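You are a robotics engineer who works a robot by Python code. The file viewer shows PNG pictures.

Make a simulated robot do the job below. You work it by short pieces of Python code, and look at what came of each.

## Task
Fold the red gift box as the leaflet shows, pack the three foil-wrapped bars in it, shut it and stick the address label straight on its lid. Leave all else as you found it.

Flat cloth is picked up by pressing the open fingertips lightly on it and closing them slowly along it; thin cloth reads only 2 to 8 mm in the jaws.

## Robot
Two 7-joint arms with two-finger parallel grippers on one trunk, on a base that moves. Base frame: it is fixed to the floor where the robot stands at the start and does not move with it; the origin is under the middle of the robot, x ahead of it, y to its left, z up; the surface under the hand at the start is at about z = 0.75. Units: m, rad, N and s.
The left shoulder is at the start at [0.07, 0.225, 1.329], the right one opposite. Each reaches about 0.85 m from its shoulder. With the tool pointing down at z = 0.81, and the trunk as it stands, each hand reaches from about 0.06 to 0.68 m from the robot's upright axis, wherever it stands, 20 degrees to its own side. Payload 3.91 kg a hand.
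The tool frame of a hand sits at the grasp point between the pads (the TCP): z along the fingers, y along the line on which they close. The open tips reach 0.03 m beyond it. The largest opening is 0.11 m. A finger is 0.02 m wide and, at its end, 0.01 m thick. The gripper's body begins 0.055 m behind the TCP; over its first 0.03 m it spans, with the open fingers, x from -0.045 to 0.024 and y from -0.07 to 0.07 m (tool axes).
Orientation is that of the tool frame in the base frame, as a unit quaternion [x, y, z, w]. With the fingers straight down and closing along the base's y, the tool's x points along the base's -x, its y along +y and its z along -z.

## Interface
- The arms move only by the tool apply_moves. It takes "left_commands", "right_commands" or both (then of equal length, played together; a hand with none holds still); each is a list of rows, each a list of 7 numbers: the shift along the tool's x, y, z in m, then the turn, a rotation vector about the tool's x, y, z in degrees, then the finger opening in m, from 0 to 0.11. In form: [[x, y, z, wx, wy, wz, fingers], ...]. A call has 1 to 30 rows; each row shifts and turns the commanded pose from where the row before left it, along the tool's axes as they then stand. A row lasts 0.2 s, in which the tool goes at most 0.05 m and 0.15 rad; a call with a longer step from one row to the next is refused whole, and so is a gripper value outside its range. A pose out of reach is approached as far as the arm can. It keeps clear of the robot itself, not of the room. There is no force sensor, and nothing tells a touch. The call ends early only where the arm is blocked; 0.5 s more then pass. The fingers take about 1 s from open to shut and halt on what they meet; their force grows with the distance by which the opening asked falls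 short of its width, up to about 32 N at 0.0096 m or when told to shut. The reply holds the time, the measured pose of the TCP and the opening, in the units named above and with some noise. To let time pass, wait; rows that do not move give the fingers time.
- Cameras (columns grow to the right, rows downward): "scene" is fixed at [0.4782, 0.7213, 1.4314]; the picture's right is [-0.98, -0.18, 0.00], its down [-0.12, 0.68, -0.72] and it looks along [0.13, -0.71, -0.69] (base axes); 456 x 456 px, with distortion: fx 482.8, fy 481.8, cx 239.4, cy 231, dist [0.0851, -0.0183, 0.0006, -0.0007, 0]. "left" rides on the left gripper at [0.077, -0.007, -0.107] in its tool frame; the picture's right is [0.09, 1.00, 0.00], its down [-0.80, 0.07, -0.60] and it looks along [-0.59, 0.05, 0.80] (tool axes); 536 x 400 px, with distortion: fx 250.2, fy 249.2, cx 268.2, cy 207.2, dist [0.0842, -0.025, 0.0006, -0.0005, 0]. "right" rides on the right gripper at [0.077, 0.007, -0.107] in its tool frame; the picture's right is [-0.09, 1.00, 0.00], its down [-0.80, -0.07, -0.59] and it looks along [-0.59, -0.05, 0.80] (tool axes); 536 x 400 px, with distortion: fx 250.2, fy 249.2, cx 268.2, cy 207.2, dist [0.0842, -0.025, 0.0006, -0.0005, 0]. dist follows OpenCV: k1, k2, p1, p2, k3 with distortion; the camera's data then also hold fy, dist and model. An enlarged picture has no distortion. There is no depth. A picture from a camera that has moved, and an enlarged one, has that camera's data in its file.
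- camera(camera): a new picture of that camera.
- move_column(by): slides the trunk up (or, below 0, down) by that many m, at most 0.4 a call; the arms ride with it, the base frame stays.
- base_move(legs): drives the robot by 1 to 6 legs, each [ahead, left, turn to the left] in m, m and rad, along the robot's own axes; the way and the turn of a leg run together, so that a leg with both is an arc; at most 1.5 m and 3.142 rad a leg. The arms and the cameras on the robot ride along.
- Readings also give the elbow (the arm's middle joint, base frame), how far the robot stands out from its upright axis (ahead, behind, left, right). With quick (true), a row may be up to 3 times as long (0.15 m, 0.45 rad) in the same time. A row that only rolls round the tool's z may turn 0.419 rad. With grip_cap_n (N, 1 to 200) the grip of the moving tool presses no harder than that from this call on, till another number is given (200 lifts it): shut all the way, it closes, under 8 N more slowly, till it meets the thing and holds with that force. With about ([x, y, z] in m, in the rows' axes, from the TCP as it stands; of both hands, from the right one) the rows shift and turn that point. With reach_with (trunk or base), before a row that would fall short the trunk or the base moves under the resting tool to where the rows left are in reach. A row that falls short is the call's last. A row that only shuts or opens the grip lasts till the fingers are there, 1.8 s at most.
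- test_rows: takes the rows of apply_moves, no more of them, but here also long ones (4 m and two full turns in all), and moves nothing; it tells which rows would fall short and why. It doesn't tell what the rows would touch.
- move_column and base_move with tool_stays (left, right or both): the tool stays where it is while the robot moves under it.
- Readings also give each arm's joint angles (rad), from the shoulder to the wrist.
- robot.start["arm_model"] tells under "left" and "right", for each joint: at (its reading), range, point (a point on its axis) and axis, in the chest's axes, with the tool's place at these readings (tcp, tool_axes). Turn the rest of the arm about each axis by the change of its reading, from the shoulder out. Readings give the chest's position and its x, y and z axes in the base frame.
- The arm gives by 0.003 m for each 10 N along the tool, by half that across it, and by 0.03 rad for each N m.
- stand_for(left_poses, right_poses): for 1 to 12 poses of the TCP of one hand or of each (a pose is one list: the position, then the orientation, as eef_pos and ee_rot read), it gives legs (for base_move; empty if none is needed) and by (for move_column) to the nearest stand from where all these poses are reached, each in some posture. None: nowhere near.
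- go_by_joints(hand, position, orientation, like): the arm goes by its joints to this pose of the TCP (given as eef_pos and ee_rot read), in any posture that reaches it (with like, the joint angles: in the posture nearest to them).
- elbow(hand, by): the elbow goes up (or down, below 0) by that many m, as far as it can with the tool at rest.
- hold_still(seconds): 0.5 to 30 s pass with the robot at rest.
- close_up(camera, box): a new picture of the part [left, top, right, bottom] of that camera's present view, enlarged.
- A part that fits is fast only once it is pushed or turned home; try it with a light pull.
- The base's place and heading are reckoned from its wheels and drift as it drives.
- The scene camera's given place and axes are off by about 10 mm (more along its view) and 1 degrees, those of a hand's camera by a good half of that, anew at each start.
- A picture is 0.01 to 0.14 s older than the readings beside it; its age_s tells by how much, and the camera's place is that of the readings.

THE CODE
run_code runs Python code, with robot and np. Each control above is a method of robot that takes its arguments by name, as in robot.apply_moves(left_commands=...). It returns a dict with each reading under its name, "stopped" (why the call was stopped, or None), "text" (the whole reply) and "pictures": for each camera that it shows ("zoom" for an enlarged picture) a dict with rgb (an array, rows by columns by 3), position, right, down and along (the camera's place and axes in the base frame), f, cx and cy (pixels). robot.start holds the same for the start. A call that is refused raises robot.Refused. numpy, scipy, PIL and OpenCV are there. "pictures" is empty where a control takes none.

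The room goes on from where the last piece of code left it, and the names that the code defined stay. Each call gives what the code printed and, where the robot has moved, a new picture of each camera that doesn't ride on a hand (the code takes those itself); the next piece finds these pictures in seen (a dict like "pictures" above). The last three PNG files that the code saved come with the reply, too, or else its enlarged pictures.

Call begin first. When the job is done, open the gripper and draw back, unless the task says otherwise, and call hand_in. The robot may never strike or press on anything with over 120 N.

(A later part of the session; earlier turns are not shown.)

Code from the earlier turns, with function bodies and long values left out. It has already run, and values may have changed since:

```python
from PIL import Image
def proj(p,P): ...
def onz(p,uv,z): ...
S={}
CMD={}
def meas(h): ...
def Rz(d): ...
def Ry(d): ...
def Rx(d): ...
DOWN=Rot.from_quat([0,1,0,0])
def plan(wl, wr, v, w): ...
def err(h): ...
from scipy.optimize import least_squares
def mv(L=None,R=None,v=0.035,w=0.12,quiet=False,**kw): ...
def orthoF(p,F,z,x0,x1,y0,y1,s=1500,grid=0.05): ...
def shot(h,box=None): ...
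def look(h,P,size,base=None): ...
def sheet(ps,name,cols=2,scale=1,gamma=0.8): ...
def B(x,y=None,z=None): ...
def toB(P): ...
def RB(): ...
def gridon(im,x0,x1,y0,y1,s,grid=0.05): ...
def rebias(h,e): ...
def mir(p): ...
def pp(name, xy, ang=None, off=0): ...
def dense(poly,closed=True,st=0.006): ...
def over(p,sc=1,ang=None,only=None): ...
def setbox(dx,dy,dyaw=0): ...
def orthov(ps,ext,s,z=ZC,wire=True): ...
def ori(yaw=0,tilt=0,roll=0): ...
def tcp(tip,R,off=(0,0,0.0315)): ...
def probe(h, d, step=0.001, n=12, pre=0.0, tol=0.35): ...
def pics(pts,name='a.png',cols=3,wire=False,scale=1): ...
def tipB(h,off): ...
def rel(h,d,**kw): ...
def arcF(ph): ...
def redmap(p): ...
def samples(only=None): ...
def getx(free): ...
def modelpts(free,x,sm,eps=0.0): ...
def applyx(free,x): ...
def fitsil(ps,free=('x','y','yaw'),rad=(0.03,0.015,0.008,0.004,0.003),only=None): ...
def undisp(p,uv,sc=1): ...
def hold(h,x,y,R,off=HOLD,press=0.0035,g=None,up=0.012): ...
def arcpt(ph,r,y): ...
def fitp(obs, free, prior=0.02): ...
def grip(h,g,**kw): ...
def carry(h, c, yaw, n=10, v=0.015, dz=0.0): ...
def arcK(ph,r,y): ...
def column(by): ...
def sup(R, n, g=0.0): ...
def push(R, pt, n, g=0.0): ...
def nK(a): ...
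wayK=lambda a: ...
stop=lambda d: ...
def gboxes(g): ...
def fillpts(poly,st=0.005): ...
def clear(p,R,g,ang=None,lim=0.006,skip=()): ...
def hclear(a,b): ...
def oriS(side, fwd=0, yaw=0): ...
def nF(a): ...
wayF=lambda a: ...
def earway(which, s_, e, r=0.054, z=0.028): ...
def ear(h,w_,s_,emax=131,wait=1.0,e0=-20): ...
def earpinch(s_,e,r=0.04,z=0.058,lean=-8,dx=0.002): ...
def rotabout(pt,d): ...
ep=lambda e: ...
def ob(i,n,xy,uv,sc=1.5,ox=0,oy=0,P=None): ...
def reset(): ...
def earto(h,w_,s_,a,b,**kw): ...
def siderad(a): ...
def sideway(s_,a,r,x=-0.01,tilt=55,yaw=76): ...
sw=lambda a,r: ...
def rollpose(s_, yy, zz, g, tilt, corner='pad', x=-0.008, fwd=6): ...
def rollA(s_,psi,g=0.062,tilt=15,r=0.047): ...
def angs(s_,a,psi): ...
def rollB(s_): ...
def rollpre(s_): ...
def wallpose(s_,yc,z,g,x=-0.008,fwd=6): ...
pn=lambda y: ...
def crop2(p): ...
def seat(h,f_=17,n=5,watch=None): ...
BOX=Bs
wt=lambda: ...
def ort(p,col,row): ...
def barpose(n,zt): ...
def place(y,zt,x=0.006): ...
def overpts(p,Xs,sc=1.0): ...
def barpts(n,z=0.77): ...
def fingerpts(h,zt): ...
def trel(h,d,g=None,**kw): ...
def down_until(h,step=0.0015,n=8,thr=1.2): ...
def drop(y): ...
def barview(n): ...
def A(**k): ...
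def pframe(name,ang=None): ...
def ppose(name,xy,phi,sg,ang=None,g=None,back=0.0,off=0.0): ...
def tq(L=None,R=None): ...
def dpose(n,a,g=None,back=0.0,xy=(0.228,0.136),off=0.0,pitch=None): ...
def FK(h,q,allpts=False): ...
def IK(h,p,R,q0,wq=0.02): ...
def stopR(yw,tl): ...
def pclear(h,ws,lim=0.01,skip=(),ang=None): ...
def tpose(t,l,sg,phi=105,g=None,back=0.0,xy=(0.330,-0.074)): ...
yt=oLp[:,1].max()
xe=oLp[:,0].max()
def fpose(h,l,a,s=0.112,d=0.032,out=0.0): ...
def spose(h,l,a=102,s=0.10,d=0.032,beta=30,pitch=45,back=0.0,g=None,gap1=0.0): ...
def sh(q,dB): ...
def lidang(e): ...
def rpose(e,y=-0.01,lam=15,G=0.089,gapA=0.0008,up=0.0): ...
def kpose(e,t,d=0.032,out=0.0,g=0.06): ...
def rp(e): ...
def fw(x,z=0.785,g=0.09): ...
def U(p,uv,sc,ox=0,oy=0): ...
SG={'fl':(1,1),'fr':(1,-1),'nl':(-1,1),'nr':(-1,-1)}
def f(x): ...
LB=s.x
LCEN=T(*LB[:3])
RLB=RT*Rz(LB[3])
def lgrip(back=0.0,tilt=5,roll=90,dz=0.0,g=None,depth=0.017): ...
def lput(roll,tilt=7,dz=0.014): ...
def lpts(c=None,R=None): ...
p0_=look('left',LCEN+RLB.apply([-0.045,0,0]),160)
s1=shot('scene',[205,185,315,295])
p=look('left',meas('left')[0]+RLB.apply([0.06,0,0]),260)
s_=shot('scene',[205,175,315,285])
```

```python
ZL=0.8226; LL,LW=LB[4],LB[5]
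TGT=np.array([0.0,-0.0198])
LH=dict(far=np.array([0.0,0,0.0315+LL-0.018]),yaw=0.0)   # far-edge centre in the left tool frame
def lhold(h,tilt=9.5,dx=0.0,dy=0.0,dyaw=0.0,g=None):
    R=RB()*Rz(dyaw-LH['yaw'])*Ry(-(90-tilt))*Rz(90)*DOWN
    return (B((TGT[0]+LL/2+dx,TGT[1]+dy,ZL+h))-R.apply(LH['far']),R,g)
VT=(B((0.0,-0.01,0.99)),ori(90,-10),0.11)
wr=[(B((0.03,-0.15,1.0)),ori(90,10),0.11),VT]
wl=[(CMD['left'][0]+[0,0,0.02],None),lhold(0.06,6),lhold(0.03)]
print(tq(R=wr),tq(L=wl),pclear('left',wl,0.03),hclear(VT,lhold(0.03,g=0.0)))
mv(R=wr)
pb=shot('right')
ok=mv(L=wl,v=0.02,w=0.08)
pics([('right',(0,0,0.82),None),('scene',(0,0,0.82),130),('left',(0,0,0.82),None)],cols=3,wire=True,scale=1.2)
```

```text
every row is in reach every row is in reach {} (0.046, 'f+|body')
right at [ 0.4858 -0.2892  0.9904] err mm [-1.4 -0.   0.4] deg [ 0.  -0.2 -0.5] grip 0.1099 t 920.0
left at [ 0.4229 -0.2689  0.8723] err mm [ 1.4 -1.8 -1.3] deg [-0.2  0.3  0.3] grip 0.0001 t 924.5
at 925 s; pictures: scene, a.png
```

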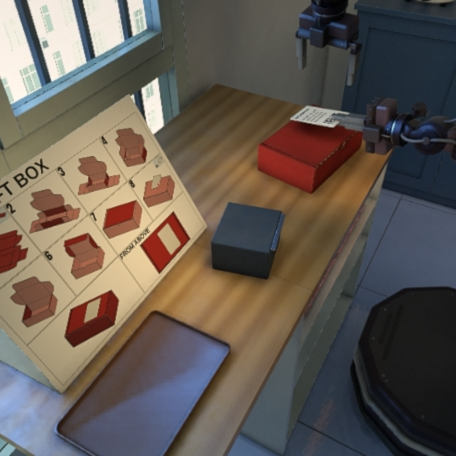

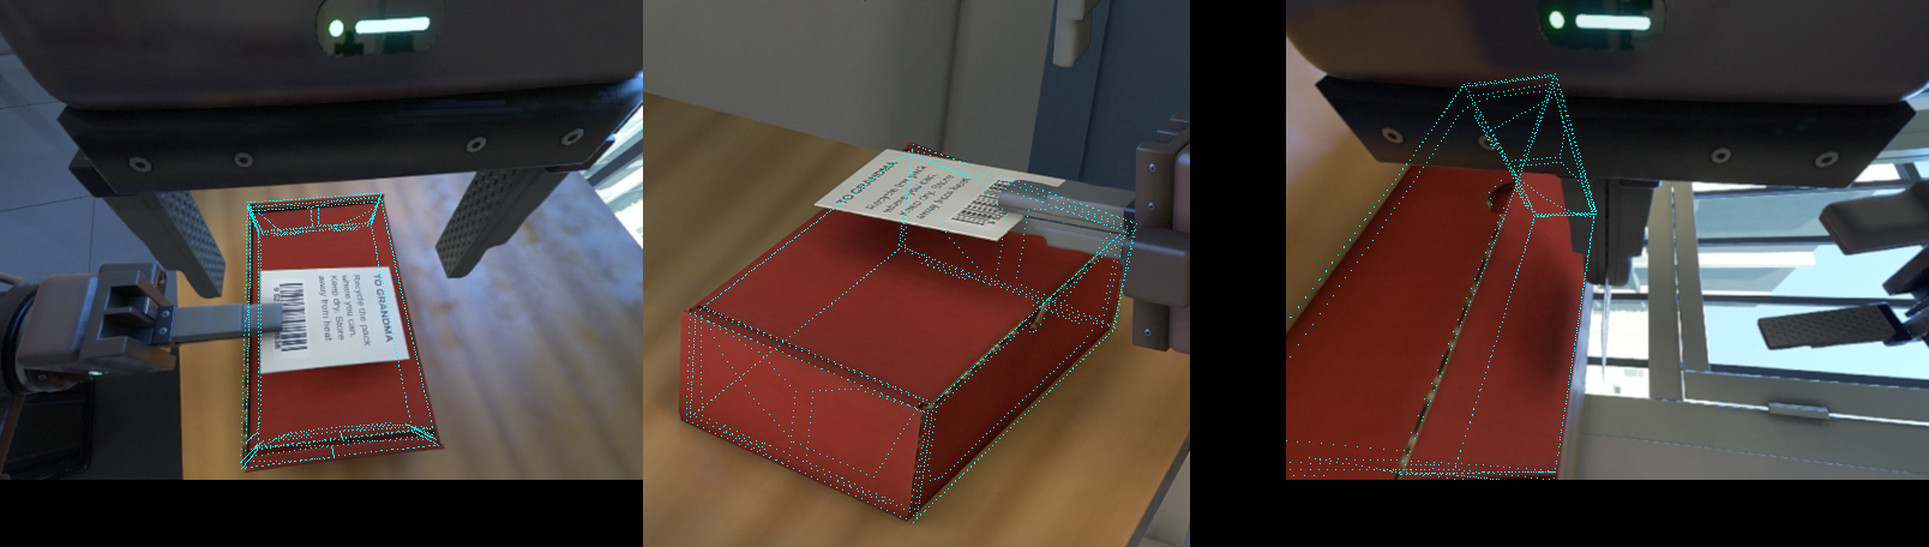

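```python
pics([('right',(0,-0.02,0.82),330),('scene',(0,0,0.82),125)],cols=2,wire=False,scale=1.8)
PL=look('left',B((0.02,-0.02,0.86)),200)
pL,RLt=meas('left')
sq=dense(np.array([(1,1),(1,-1),(-1,-1),(-1,1)])*[LL/2,LW/2],st=0.004)
def labelpts(p,R): return p+R.apply(np.c_[sq[:,1],np.zeros(len(sq)),sq[:,0]-LL/2]+LH['far'])
sheet([overpts(PL,labelpts(pL,RLt)),overpts(PP[0],labelpts(pL,RLt)),overpts(PP[1],labelpts(pL,RLt))],'b.png',cols=3,scale=1.2)
```

```text
at 925 s; pictures: a.png, b.png
```

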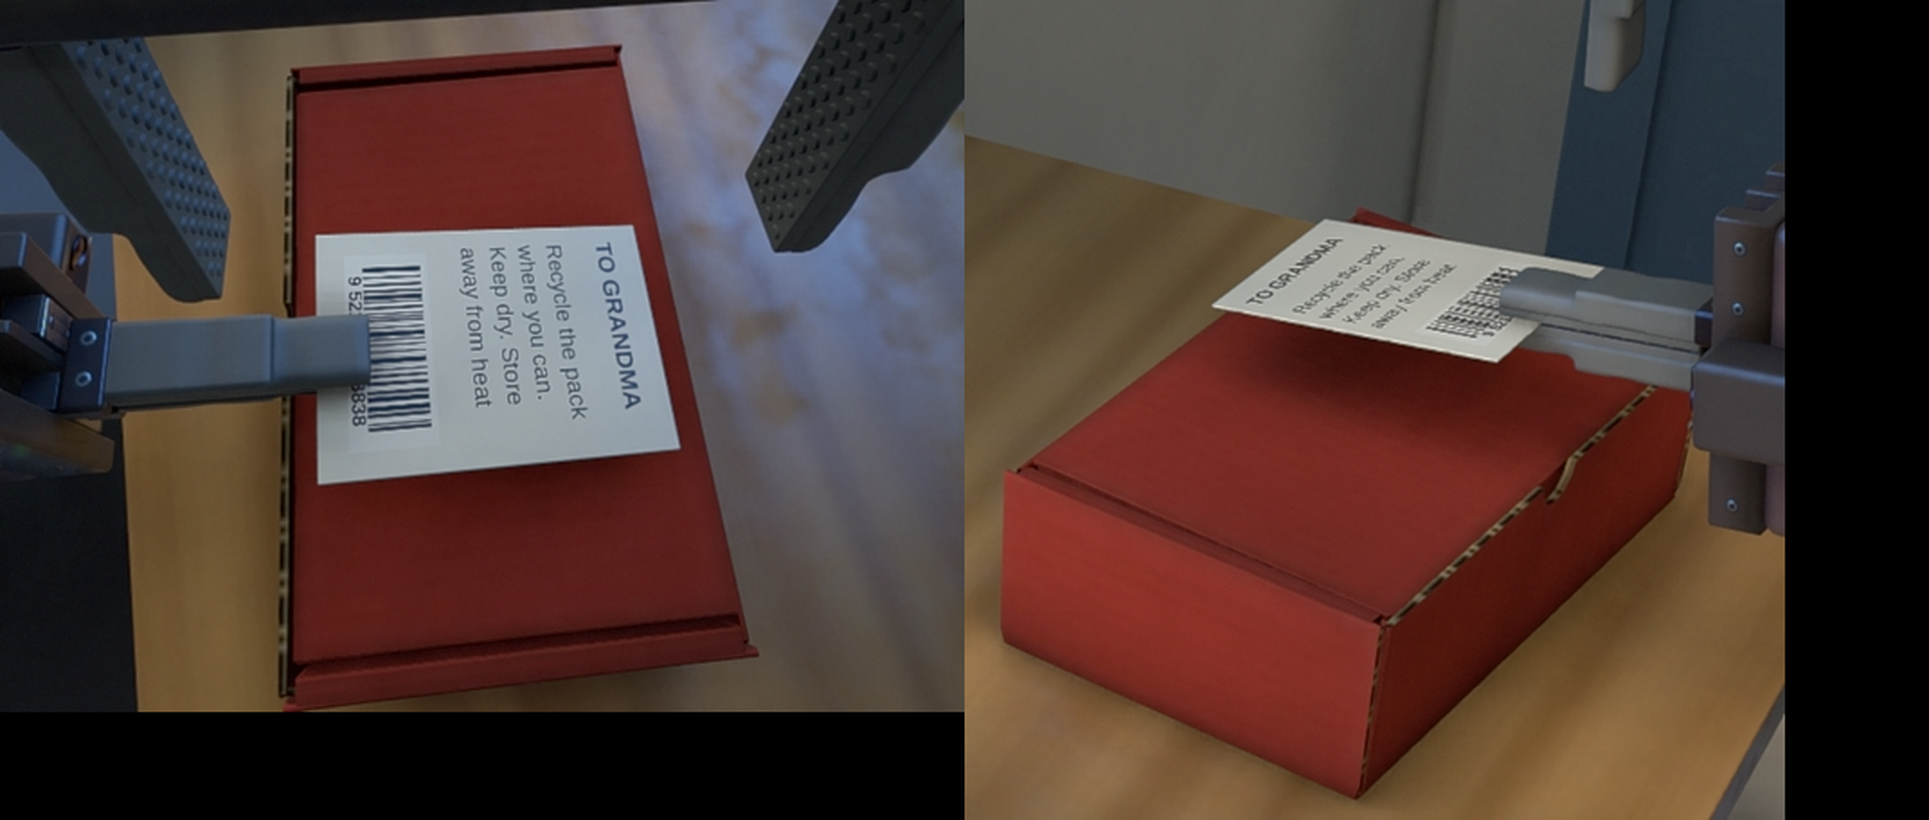

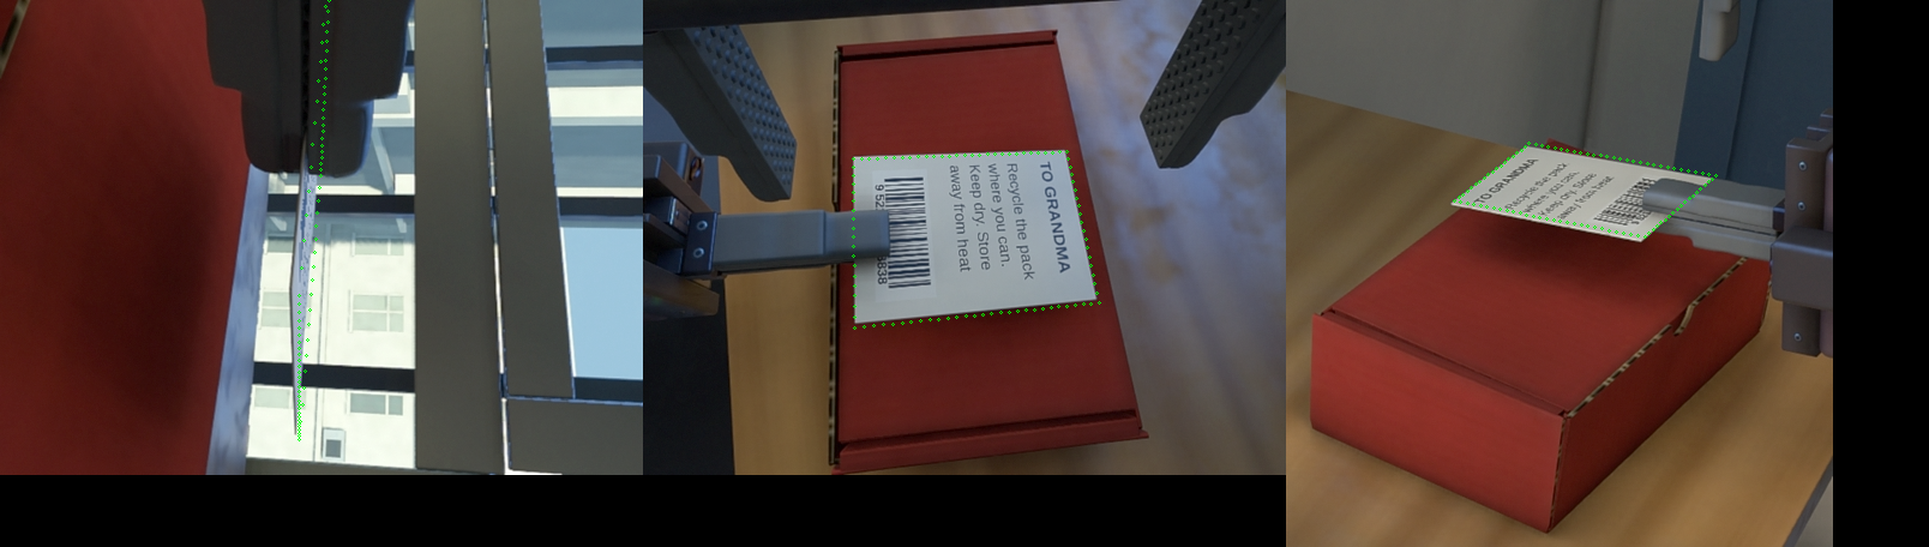

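```python
o=[ob(0,n,xy,uv,1.8) for n,xy,uv in [('oL',(xe,yt),(621,47)),('oL',(-xe,yt),(290,70)),('oR',(xe,-yt),(757,654)),('F',(-0.1444,0.1118),(289,77)),('F',(-0.1444,-0.1118),(284,695)),('F',(-0.1444,0.0109),(287,247)),('F',(-0.1444,-0.0109),(288,303))][:5]]
o+=[ob(1,n,xy,uv,1.8,965) for n,xy,uv in [('oL',(xe,yt),(1006,471)),('oL',(-xe,yt),(1382,624)),('base',(0.0742,0.116),(1003,640)),('oR',(xe,-yt),(1360,209)),('F',(-0.1444,0.1118),(1392,622))]]
fitp(o,['x','y','yaw','F'])
print(BOX)
for nm,uv in dict(hl=(621,66),hr=(740,613),fl=(297,96),fr=(295,662)).items(): print(nm,toB(onz(PP[0],U(PP[0],uv,1.8)[1],ZL)))
mv(L=lhold(0.009),v=0.005)
pics([('right',(0,-0.02,0.82),330),('scene',(0,0,0.82),125)],cols=2,wire=False,scale=1.8)
o_=orthoF(PP[0],B,ZL,-0.10,0.10,-0.135,0.135,s=4500,grid=0.02); Image.fromarray(o_).save('b.png')
```

```text
fitp {'x': 3.7, 'y': -1.4, 'yaw': 0.1, 'F': 88.8} res [-0.3  1.7 -1.3  0.8 -1.   0.9 -0.1  0.6  0.5 -0.3  3.2 -0.4 -0.2  0.5  1.1 -1.3 -0.2 -0.6 -0.7  0.4]
{'c': array([ 0.4944, -0.2832]), 'yaw': np.float64(-26.64396127928884)}
hl [[0.0716 0.1034 0.8226]]
hr [[ 0.0709 -0.1042  0.8226]]
fl [[-0.0719  0.1007  0.8226]]
fr [[-0.0718 -0.1034  0.8226]]
left at [ 0.4271 -0.2702  0.8514] err mm [ 2.9 -0.1 -1.2] deg [-0.2  0.3  0.2] grip 0.0001 t 926.0
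at 926 s; pictures: scene, a.png, b.png
```

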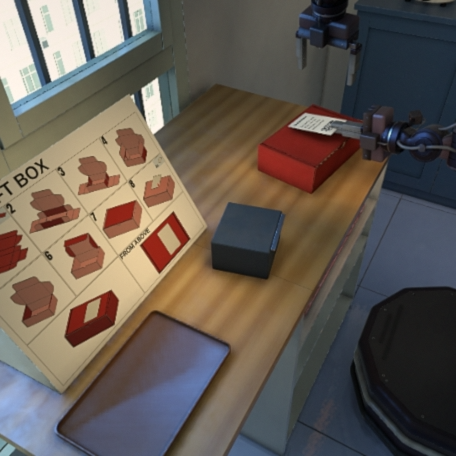

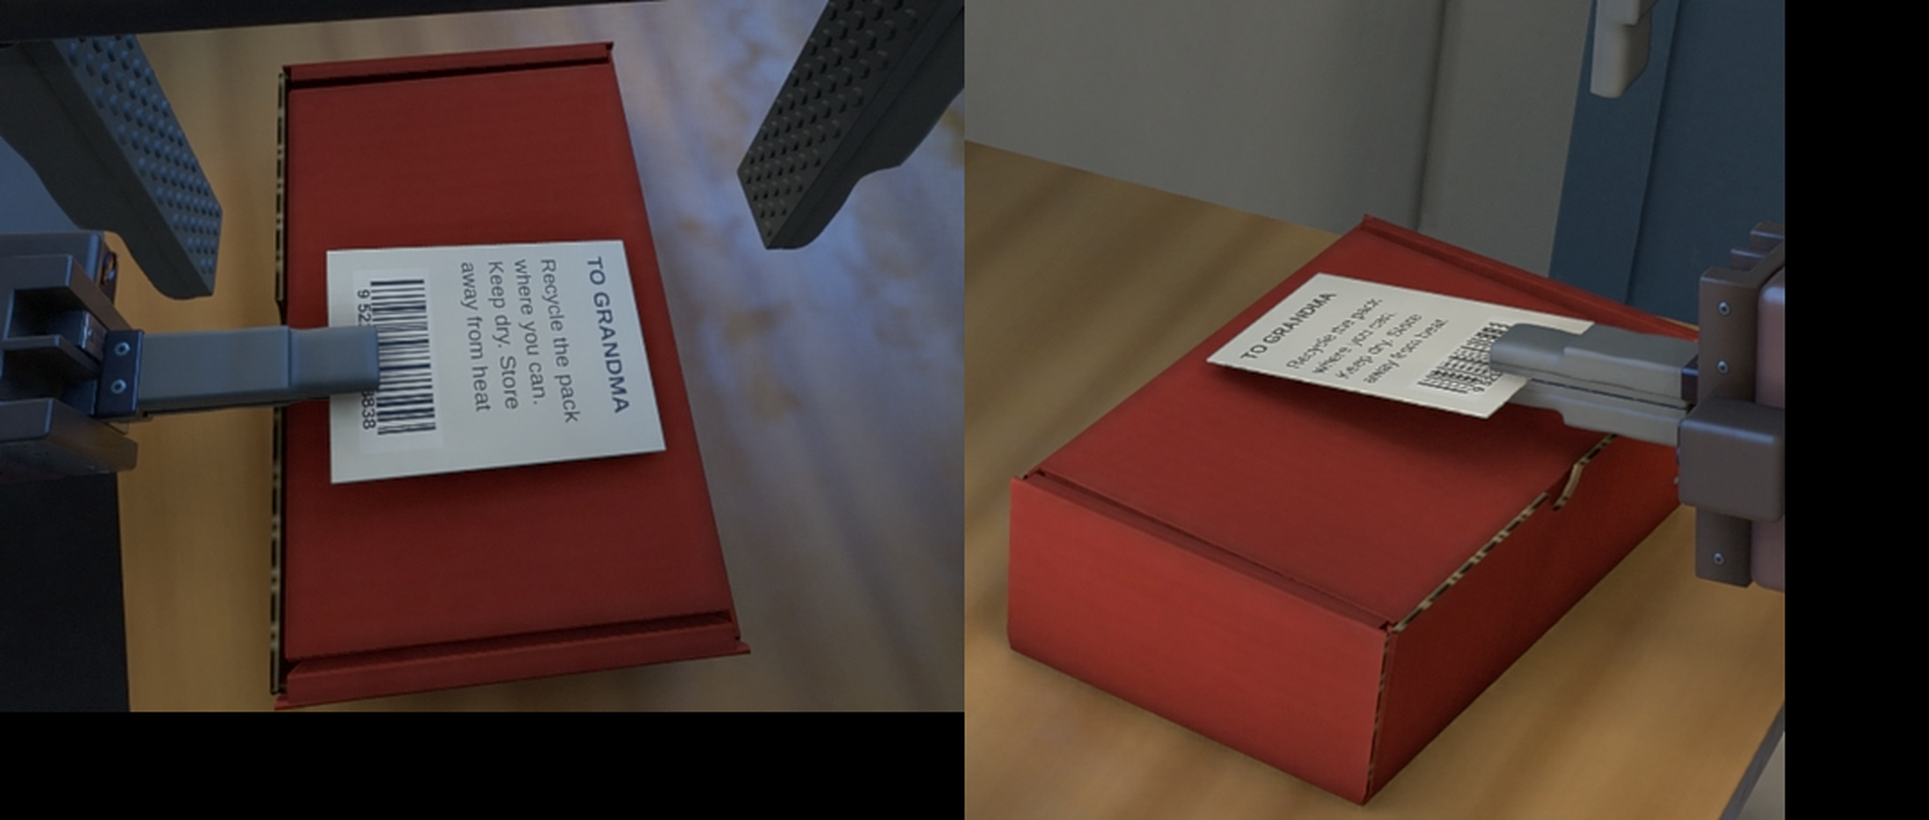

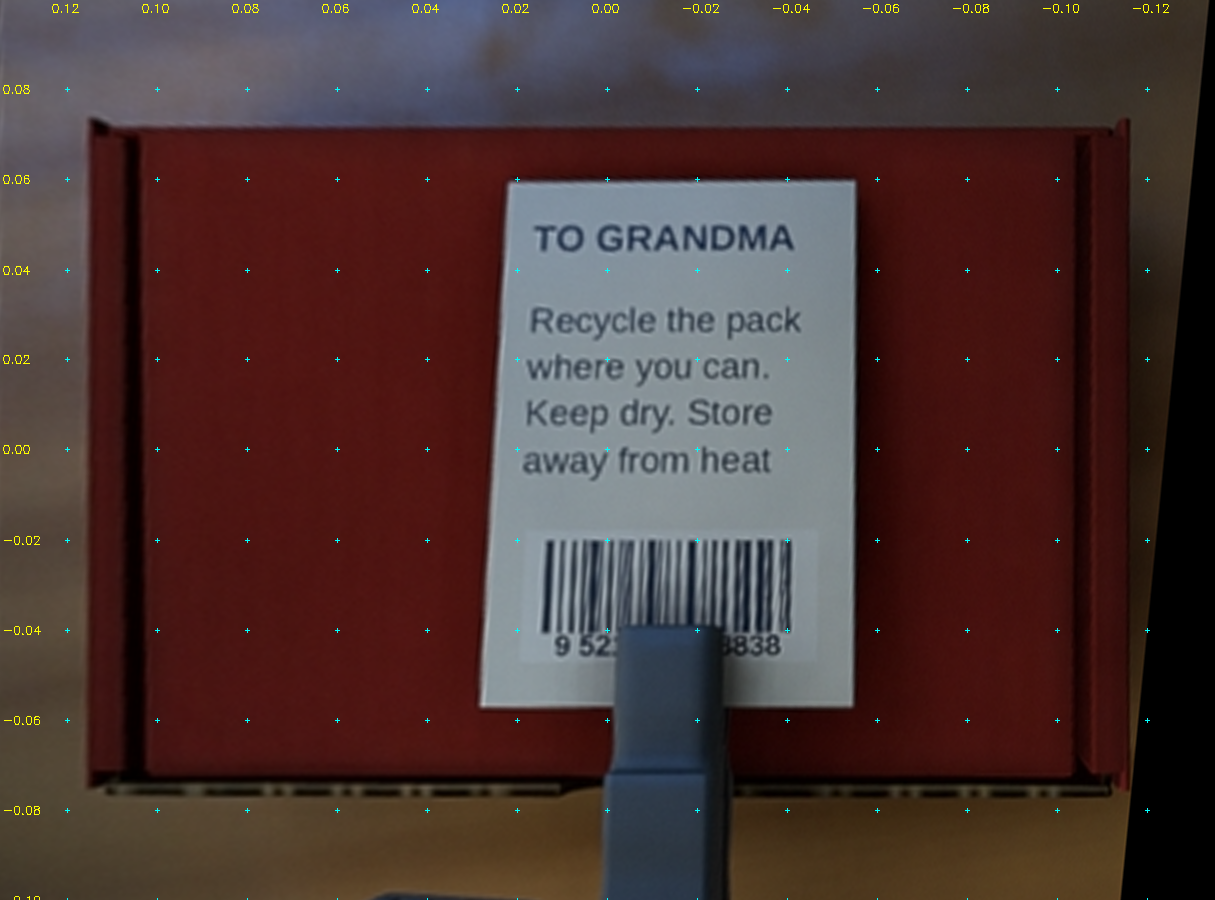

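```python
def fitlabel(obs,x0=(0.057,-0.02,0.83,0,9.5,0)):
    def f(x):
        R=Rz(x[3])*Ry(x[4])*Rx(x[5]); r=[]
        for k,(p,uv) in obs:
            P=B(np.array(x[:3])+R.apply([(SG[k][0]-1)*LL/2,SG[k][1]*LW/2,0])); r+=list(proj(p,P)[0]-uv)
        return np.array(r)
    s=least_squares(f,x0,x_scale=[1e-3]*3+[1]*3); print('far edge centre',np.round(s.x[:3],4),'yaw,tilt,roll',np.round(s.x[3:],2),'res',np.round(s.fun,1)); return s.x
ob0=[(k,U(PP[0],uv,1.8)) for k,uv in dict(fl=(623,240),fr=(665,450),nl=(327,251),nr=(332,483)).items()]
ob1=[(k,U(PP[1],uv,1.8,965)) for k,uv in dict(fl=(1206,362),fr=(1319,274),nl=(1486,418),nr=(1593,322)).items()]
x=fitlabel(ob0+ob1); fitlabel(ob0)
p,R=meas('left'); print('kin',toB(p+R.apply(LH['far'])),(RB().inv()*R*(Rz(90)*DOWN).inv()*Ry(90)).as_euler('ZYX',degrees=True))
```

```text
far edge centre [ 0.0589 -0.0176  0.828 ] yaw,tilt,roll [-0.02 10.08 -0.83] res [-0.1 -0.1 -1.2  0.2 -0.5  0.6 -0.4  0.4  0.9  0.3  0.1  0.3  0.6 -0.1  0.7  0.4]
far edge centre [ 0.0586 -0.0176  0.8274] yaw,tilt,roll [0.05 9.52 0.52] res [ 0.   0.  -0.   0.  -0.1  0.   0.1 -0. ]
kin [ 0.0594 -0.0182  0.8299] [ 0.1652  9.7158 -0.283 ]
at 926 s; pictures: none, as the robot has not moved
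```

```python
def kinl():
    p,R=meas('left'); return toB(p+R.apply(LH['far']))+[-0.0005,0.0006,-0.002]
GOAL=np.array([0.0562,-0.0203])
for i in range(3):
    k=kinl(); d=np.r_[GOAL-k[:2],0.8255-k[2]]; print(k,d*1000)
    if np.abs(d).max()<0.0008: break
    rel('left',d*0.9,quiet=True)
print(kinl())
pics([('right',(0,-0.02,0.82),330),('scene',(0,0,0.82),125)],cols=2,wire=False,scale=1.8)
```

```text
[ 0.0589 -0.0176  0.8279] [-2.6893 -2.7038 -2.4382]
[ 0.0557 -0.0213  0.8264] [ 0.4808  1.0125 -0.9382]
[ 0.0566 -0.0196  0.8246] [-0.4221 -0.7339  0.8988]
[ 0.0565 -0.0201  0.8257]
at 928 s; pictures: scene, a.png
```

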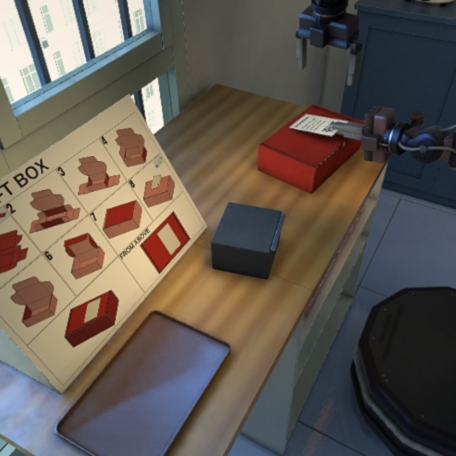

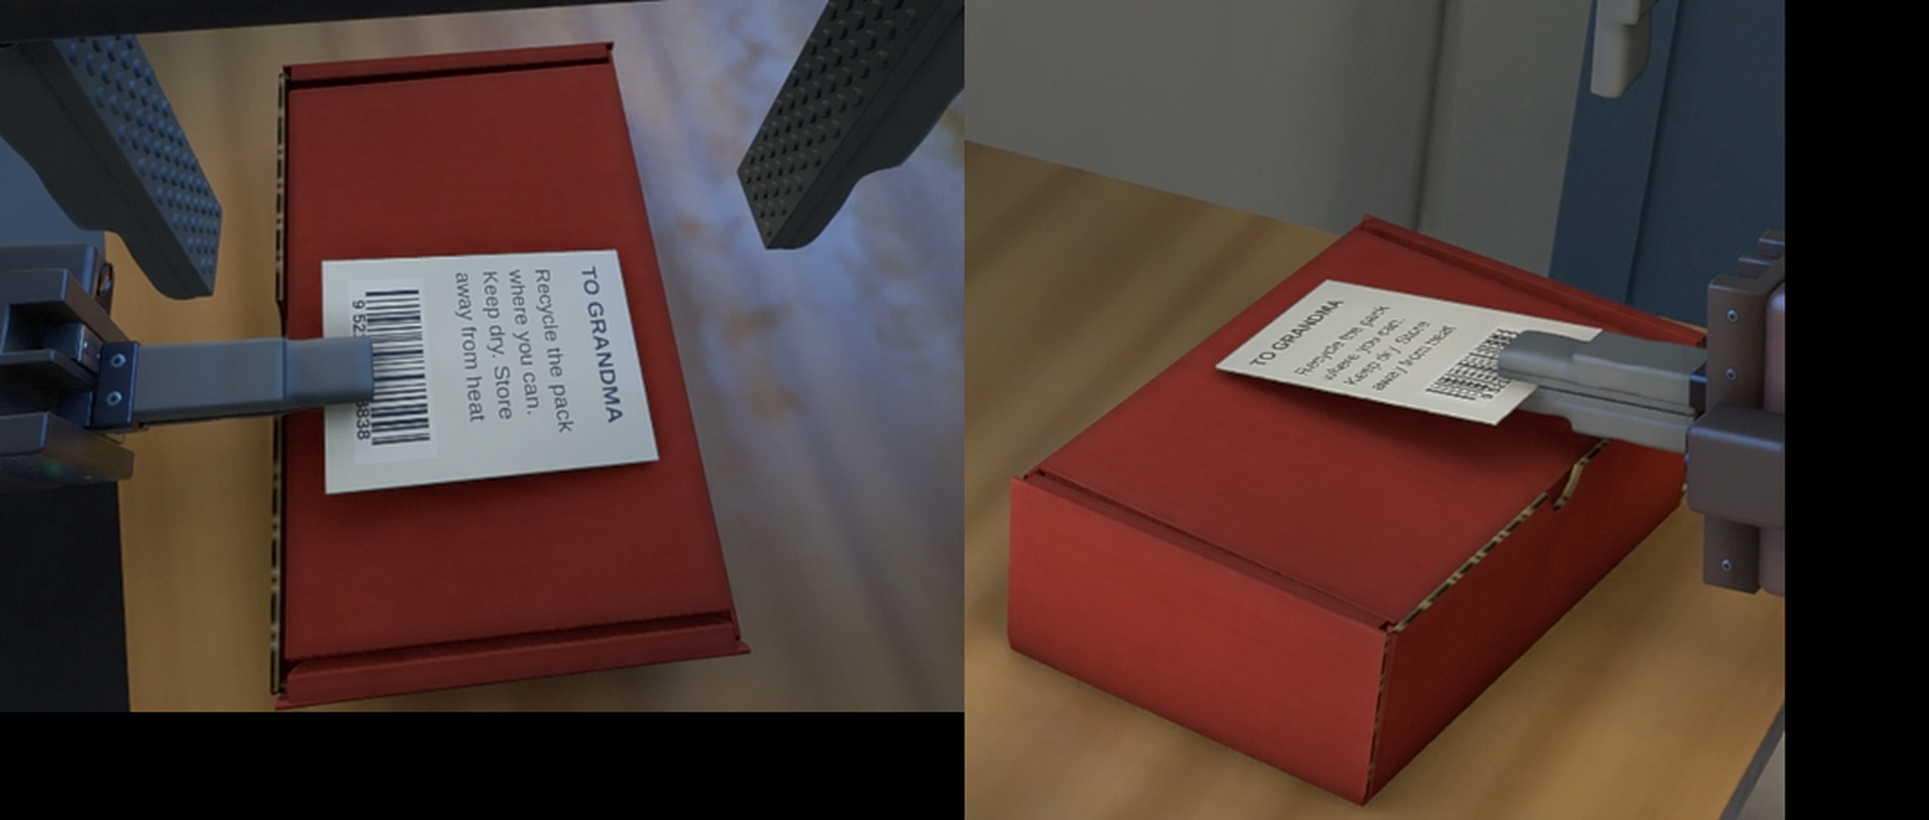

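```python
ob0=[(k,U(PP[0],uv,1.8)) for k,uv in dict(fl=(616,250),fr=(658,460),nl=(322,261),nr=(326,493)).items()]
ob1=[(k,U(PP[1],uv,1.8,965)) for k,uv in dict(fl=(1216,368),fr=(1327,280),nl=(1497,424),nr=(1601,329)).items()]
x=fitlabel(ob0+ob1)
def prs(x,h,y=-0.0203,g=0.03,R=None):
    R=ori(0,0) if R is None else R
    return (tcp((x,y,ZL+h),R),R,g)
wr=[(B((0.07,-0.03,0.98)),ori(45,0),0.05),prs(0.056,0.10),prs(0.056,0.02)]
t=tq(R=wr+[prs(0.056,-0.003)]); print(t)
P=plan(None,wr,0.01,0.06)['right']; print(min(hclear(tuple(q),tuple(CMD['left'])) for q in P))
```

```text
far edge centre [ 0.0564 -0.0202  0.825 ] yaw,tilt,roll [ 0.04 10.05 -0.74] res [-0.4  0.3 -1.   0.5 -0.2  0.3 -0.3  0.   0.6  0.3  0.5  0.4 -0.2  0.   1.1  0.1]
every row is in reach
(0.059, 'f+|body')
at 928 s; pictures: scene
```

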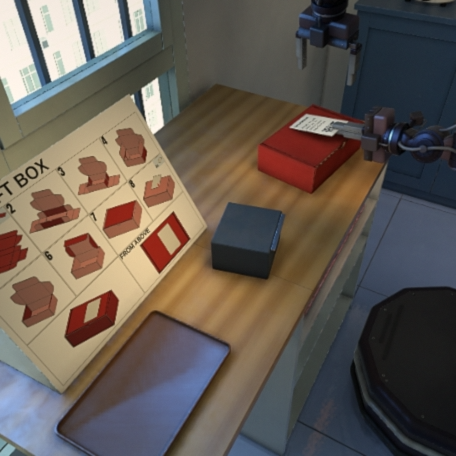

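```python
mv(R=wr[:2],quiet=True); mv(R=wr[2],v=0.012)
print(kinl(),S['right_joint angles'])
pics([('right',(0.02,-0.02,0.82),380),('scene',(0.02,-0.02,0.83),80),('left',(0.03,-0.02,0.83),170)],cols=3,wire=False,scale=1.2)
```

```text
right at [ 0.5367 -0.3271  0.8755] err mm [ 1.4 -0.7  1.4] deg [-0.2 -0.2 -0.4] grip 0.0306 t 932.6
[ 0.0564 -0.0204  0.8261] [1.422, 0.147, -1.937, 1.075, -1.157, 0.044, 2.728]
at 933 s; pictures: scene, a.png
```

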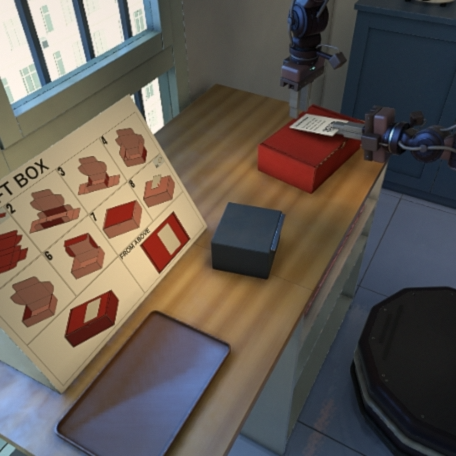

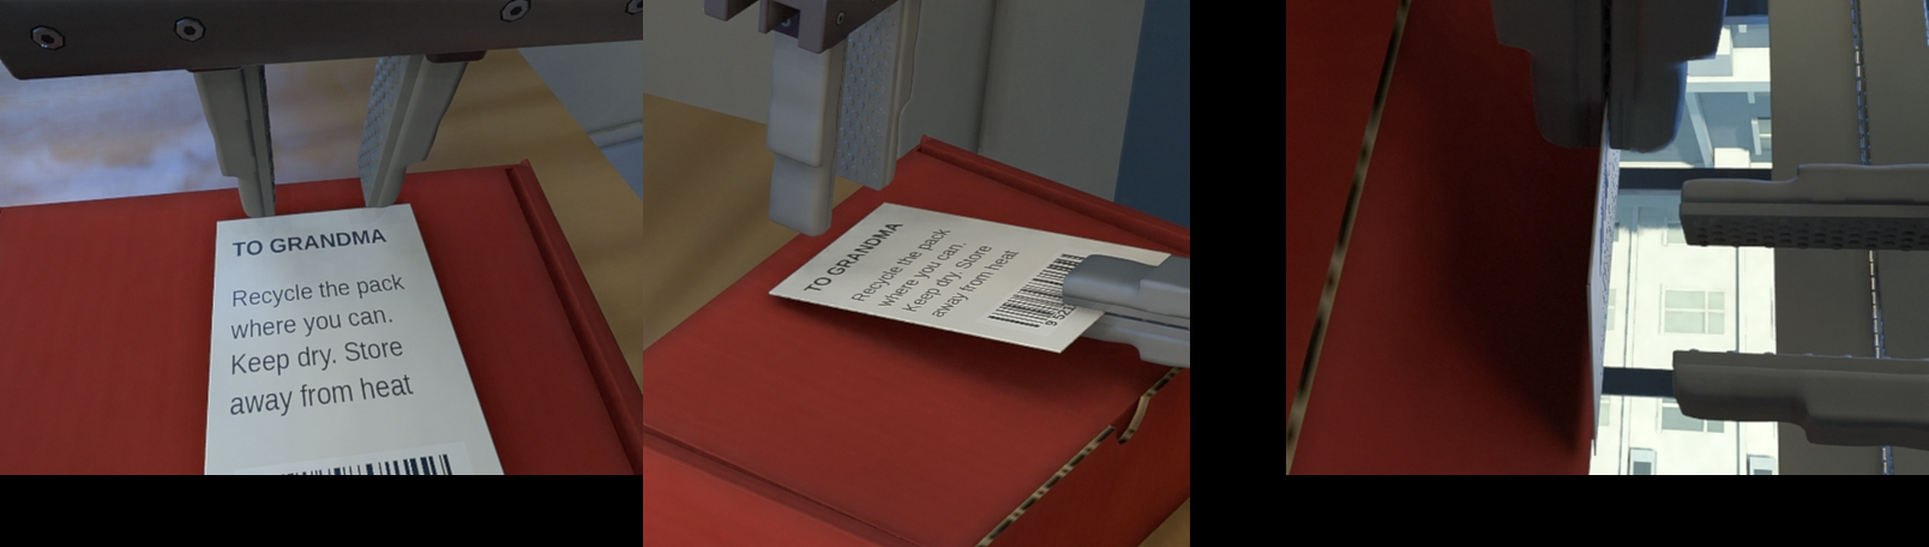

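```python
rel('left',(0,0,-0.0033),quiet=True); print(kinl())
mv(R=prs(0.054,0.006),v=0.005)
pics([('right',(0.02,-0.02,0.82),380),('scene',(0.02,-0.02,0.83),80),('left',(0.03,-0.02,0.83),170)],name='b.png',cols=3,wire=False,scale=1.2)
down_until('right',step=0.001,n=9,thr=1.0)
print(tipB('right',(0,0,0.0315)),err('right'),kinl())
pics([('right',(0.02,-0.02,0.82),380),('scene',(0.02,-0.02,0.83),80),('left',(0.03,-0.02,0.83),170)],cols=3,wire=False,scale=1.2)
```

```text
[ 0.0553 -0.0205  0.8217]
right at [ 0.5338 -0.3257  0.86  ] err mm [ 0.3 -0.1 -0.1] deg [-0.  -0.1 -0.4] grip 0.0306 t 934.1
touch 0.8553 1.3
[ 0.0548 -0.0207  0.8238] (array([ 0.5614, -0.748 ,  1.2   ]), array([ 0.    ,  0.    , -0.4278])) [ 0.0555 -0.0209  0.8218]
at 937 s; pictures: scene, b.png, a.png
```

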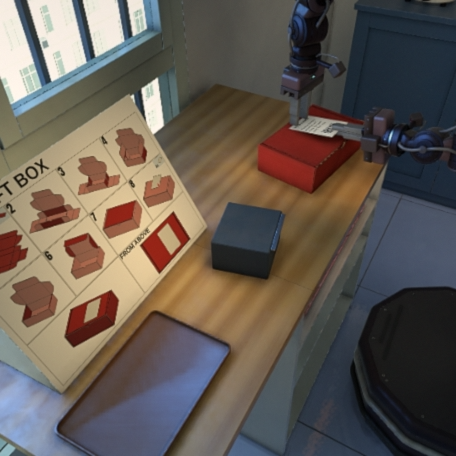

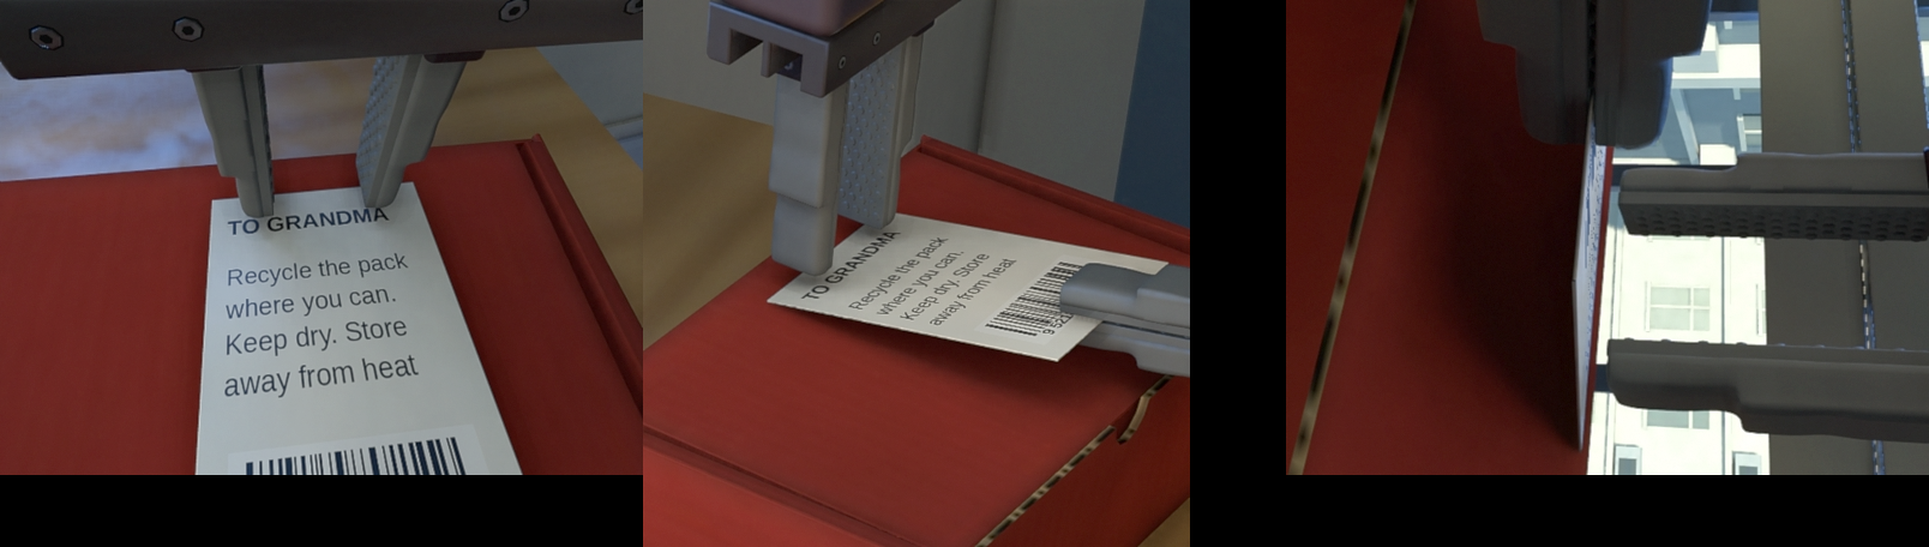

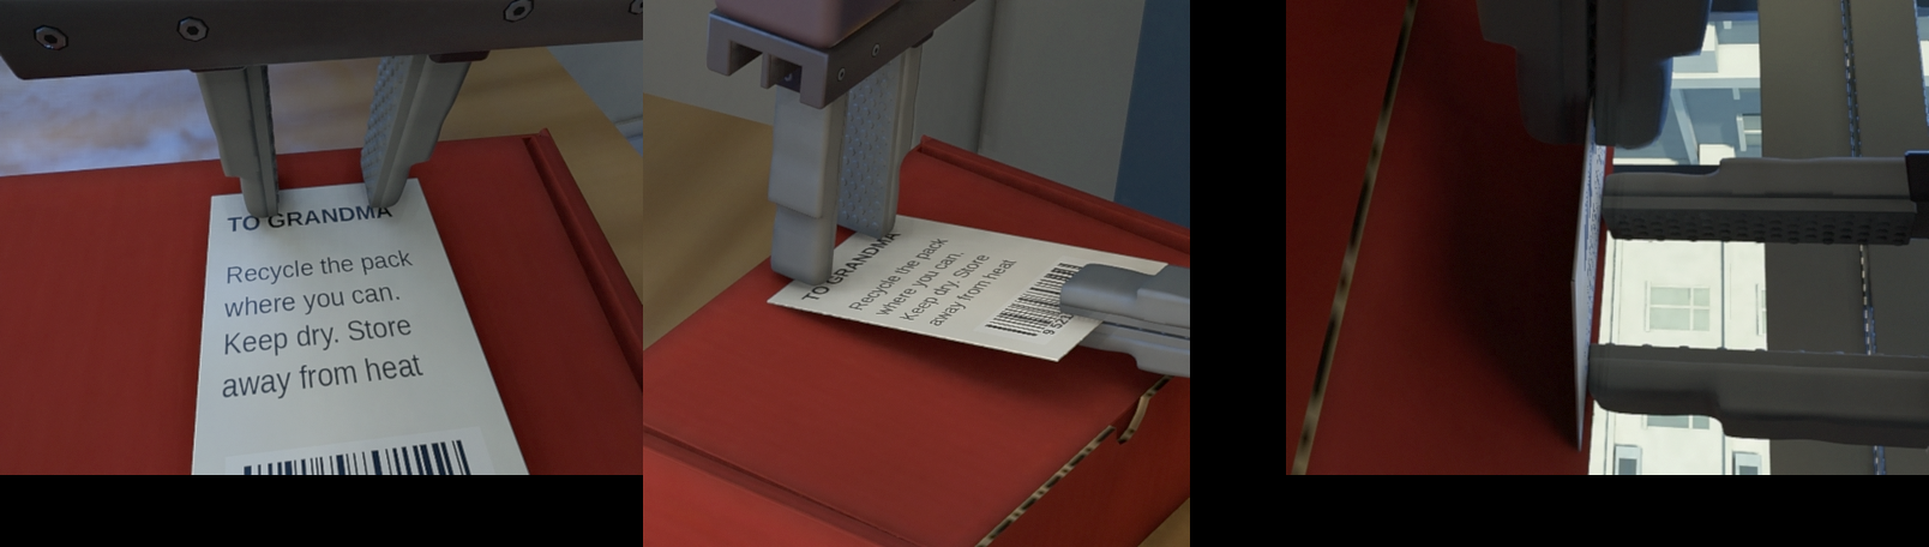

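```python
for i in range(2):
    rel('right',(0,0,-0.001),quiet=True); print(tipB('right',(0,0,0.0315)),err('right')[0])
pics([('right',(0.045,-0.02,0.82),200),('scene',(0.04,-0.02,0.83),50),('left',(0.05,-0.03,0.825),100)],cols=3,wire=False,scale=1.2)
```

```text
[ 0.0558 -0.0213  0.8251] [ 1.1614 -1.748   3.5   ]
[ 0.0558 -0.0213  0.825 ] [ 1.1614 -1.748   4.4   ]
at 938 s; pictures: scene, a.png
```

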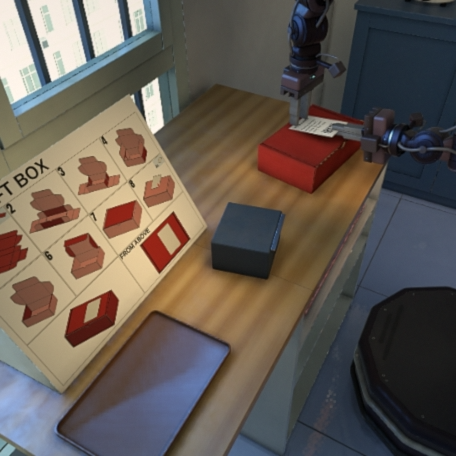

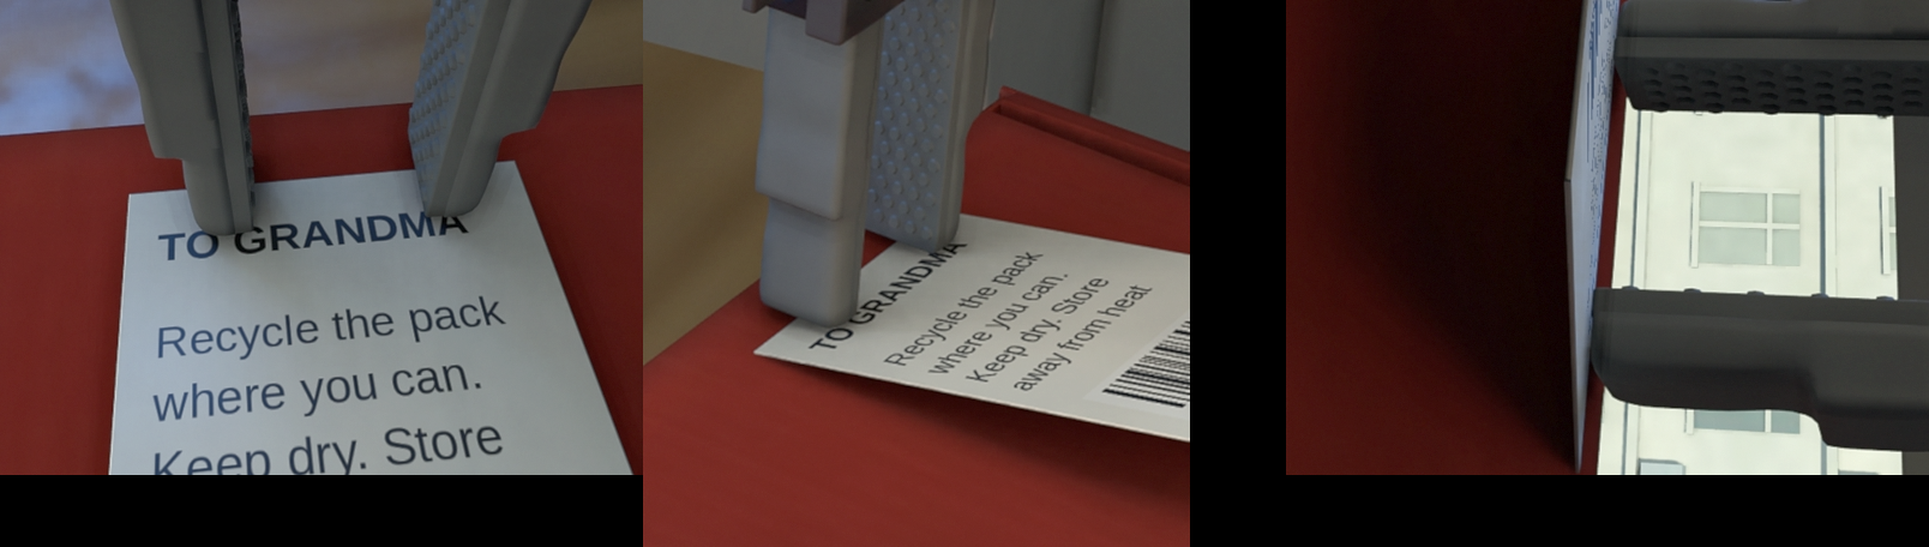

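```python
grip('left',0.004,grip_cap_n=200)
rel('left',(-0.010,0,0.0005),v=0.003,quiet=True)
pics([('right',(0.02,-0.02,0.82),None),('scene',(0.0,-0.02,0.83),80),('left',(0.0,-0.02,0.83),200)],name='b.png',cols=3,wire=False,scale=1.2)
rel('left',(-0.018,0,0.001),v=0.003)
pics([('right',(0.02,-0.02,0.82),None),('scene',(0.0,-0.02,0.83),80),('left',(0.0,-0.02,0.83),200)],cols=3,wire=False,scale=1.2)
```

```text
left at [ 0.4229 -0.2703  0.845 ] err mm [ 1.8  0.7 -2.1] deg [ 0.1 -0.1  0.2] grip 0.004 t 938.3
left at [ 0.398  -0.2584  0.8479] err mm [ 1.9  0.1 -0.7] deg [ 0.1 -0.1  0.2] grip 0.0039 t 941.6
at 942 s; pictures: scene, b.png, a.png
```

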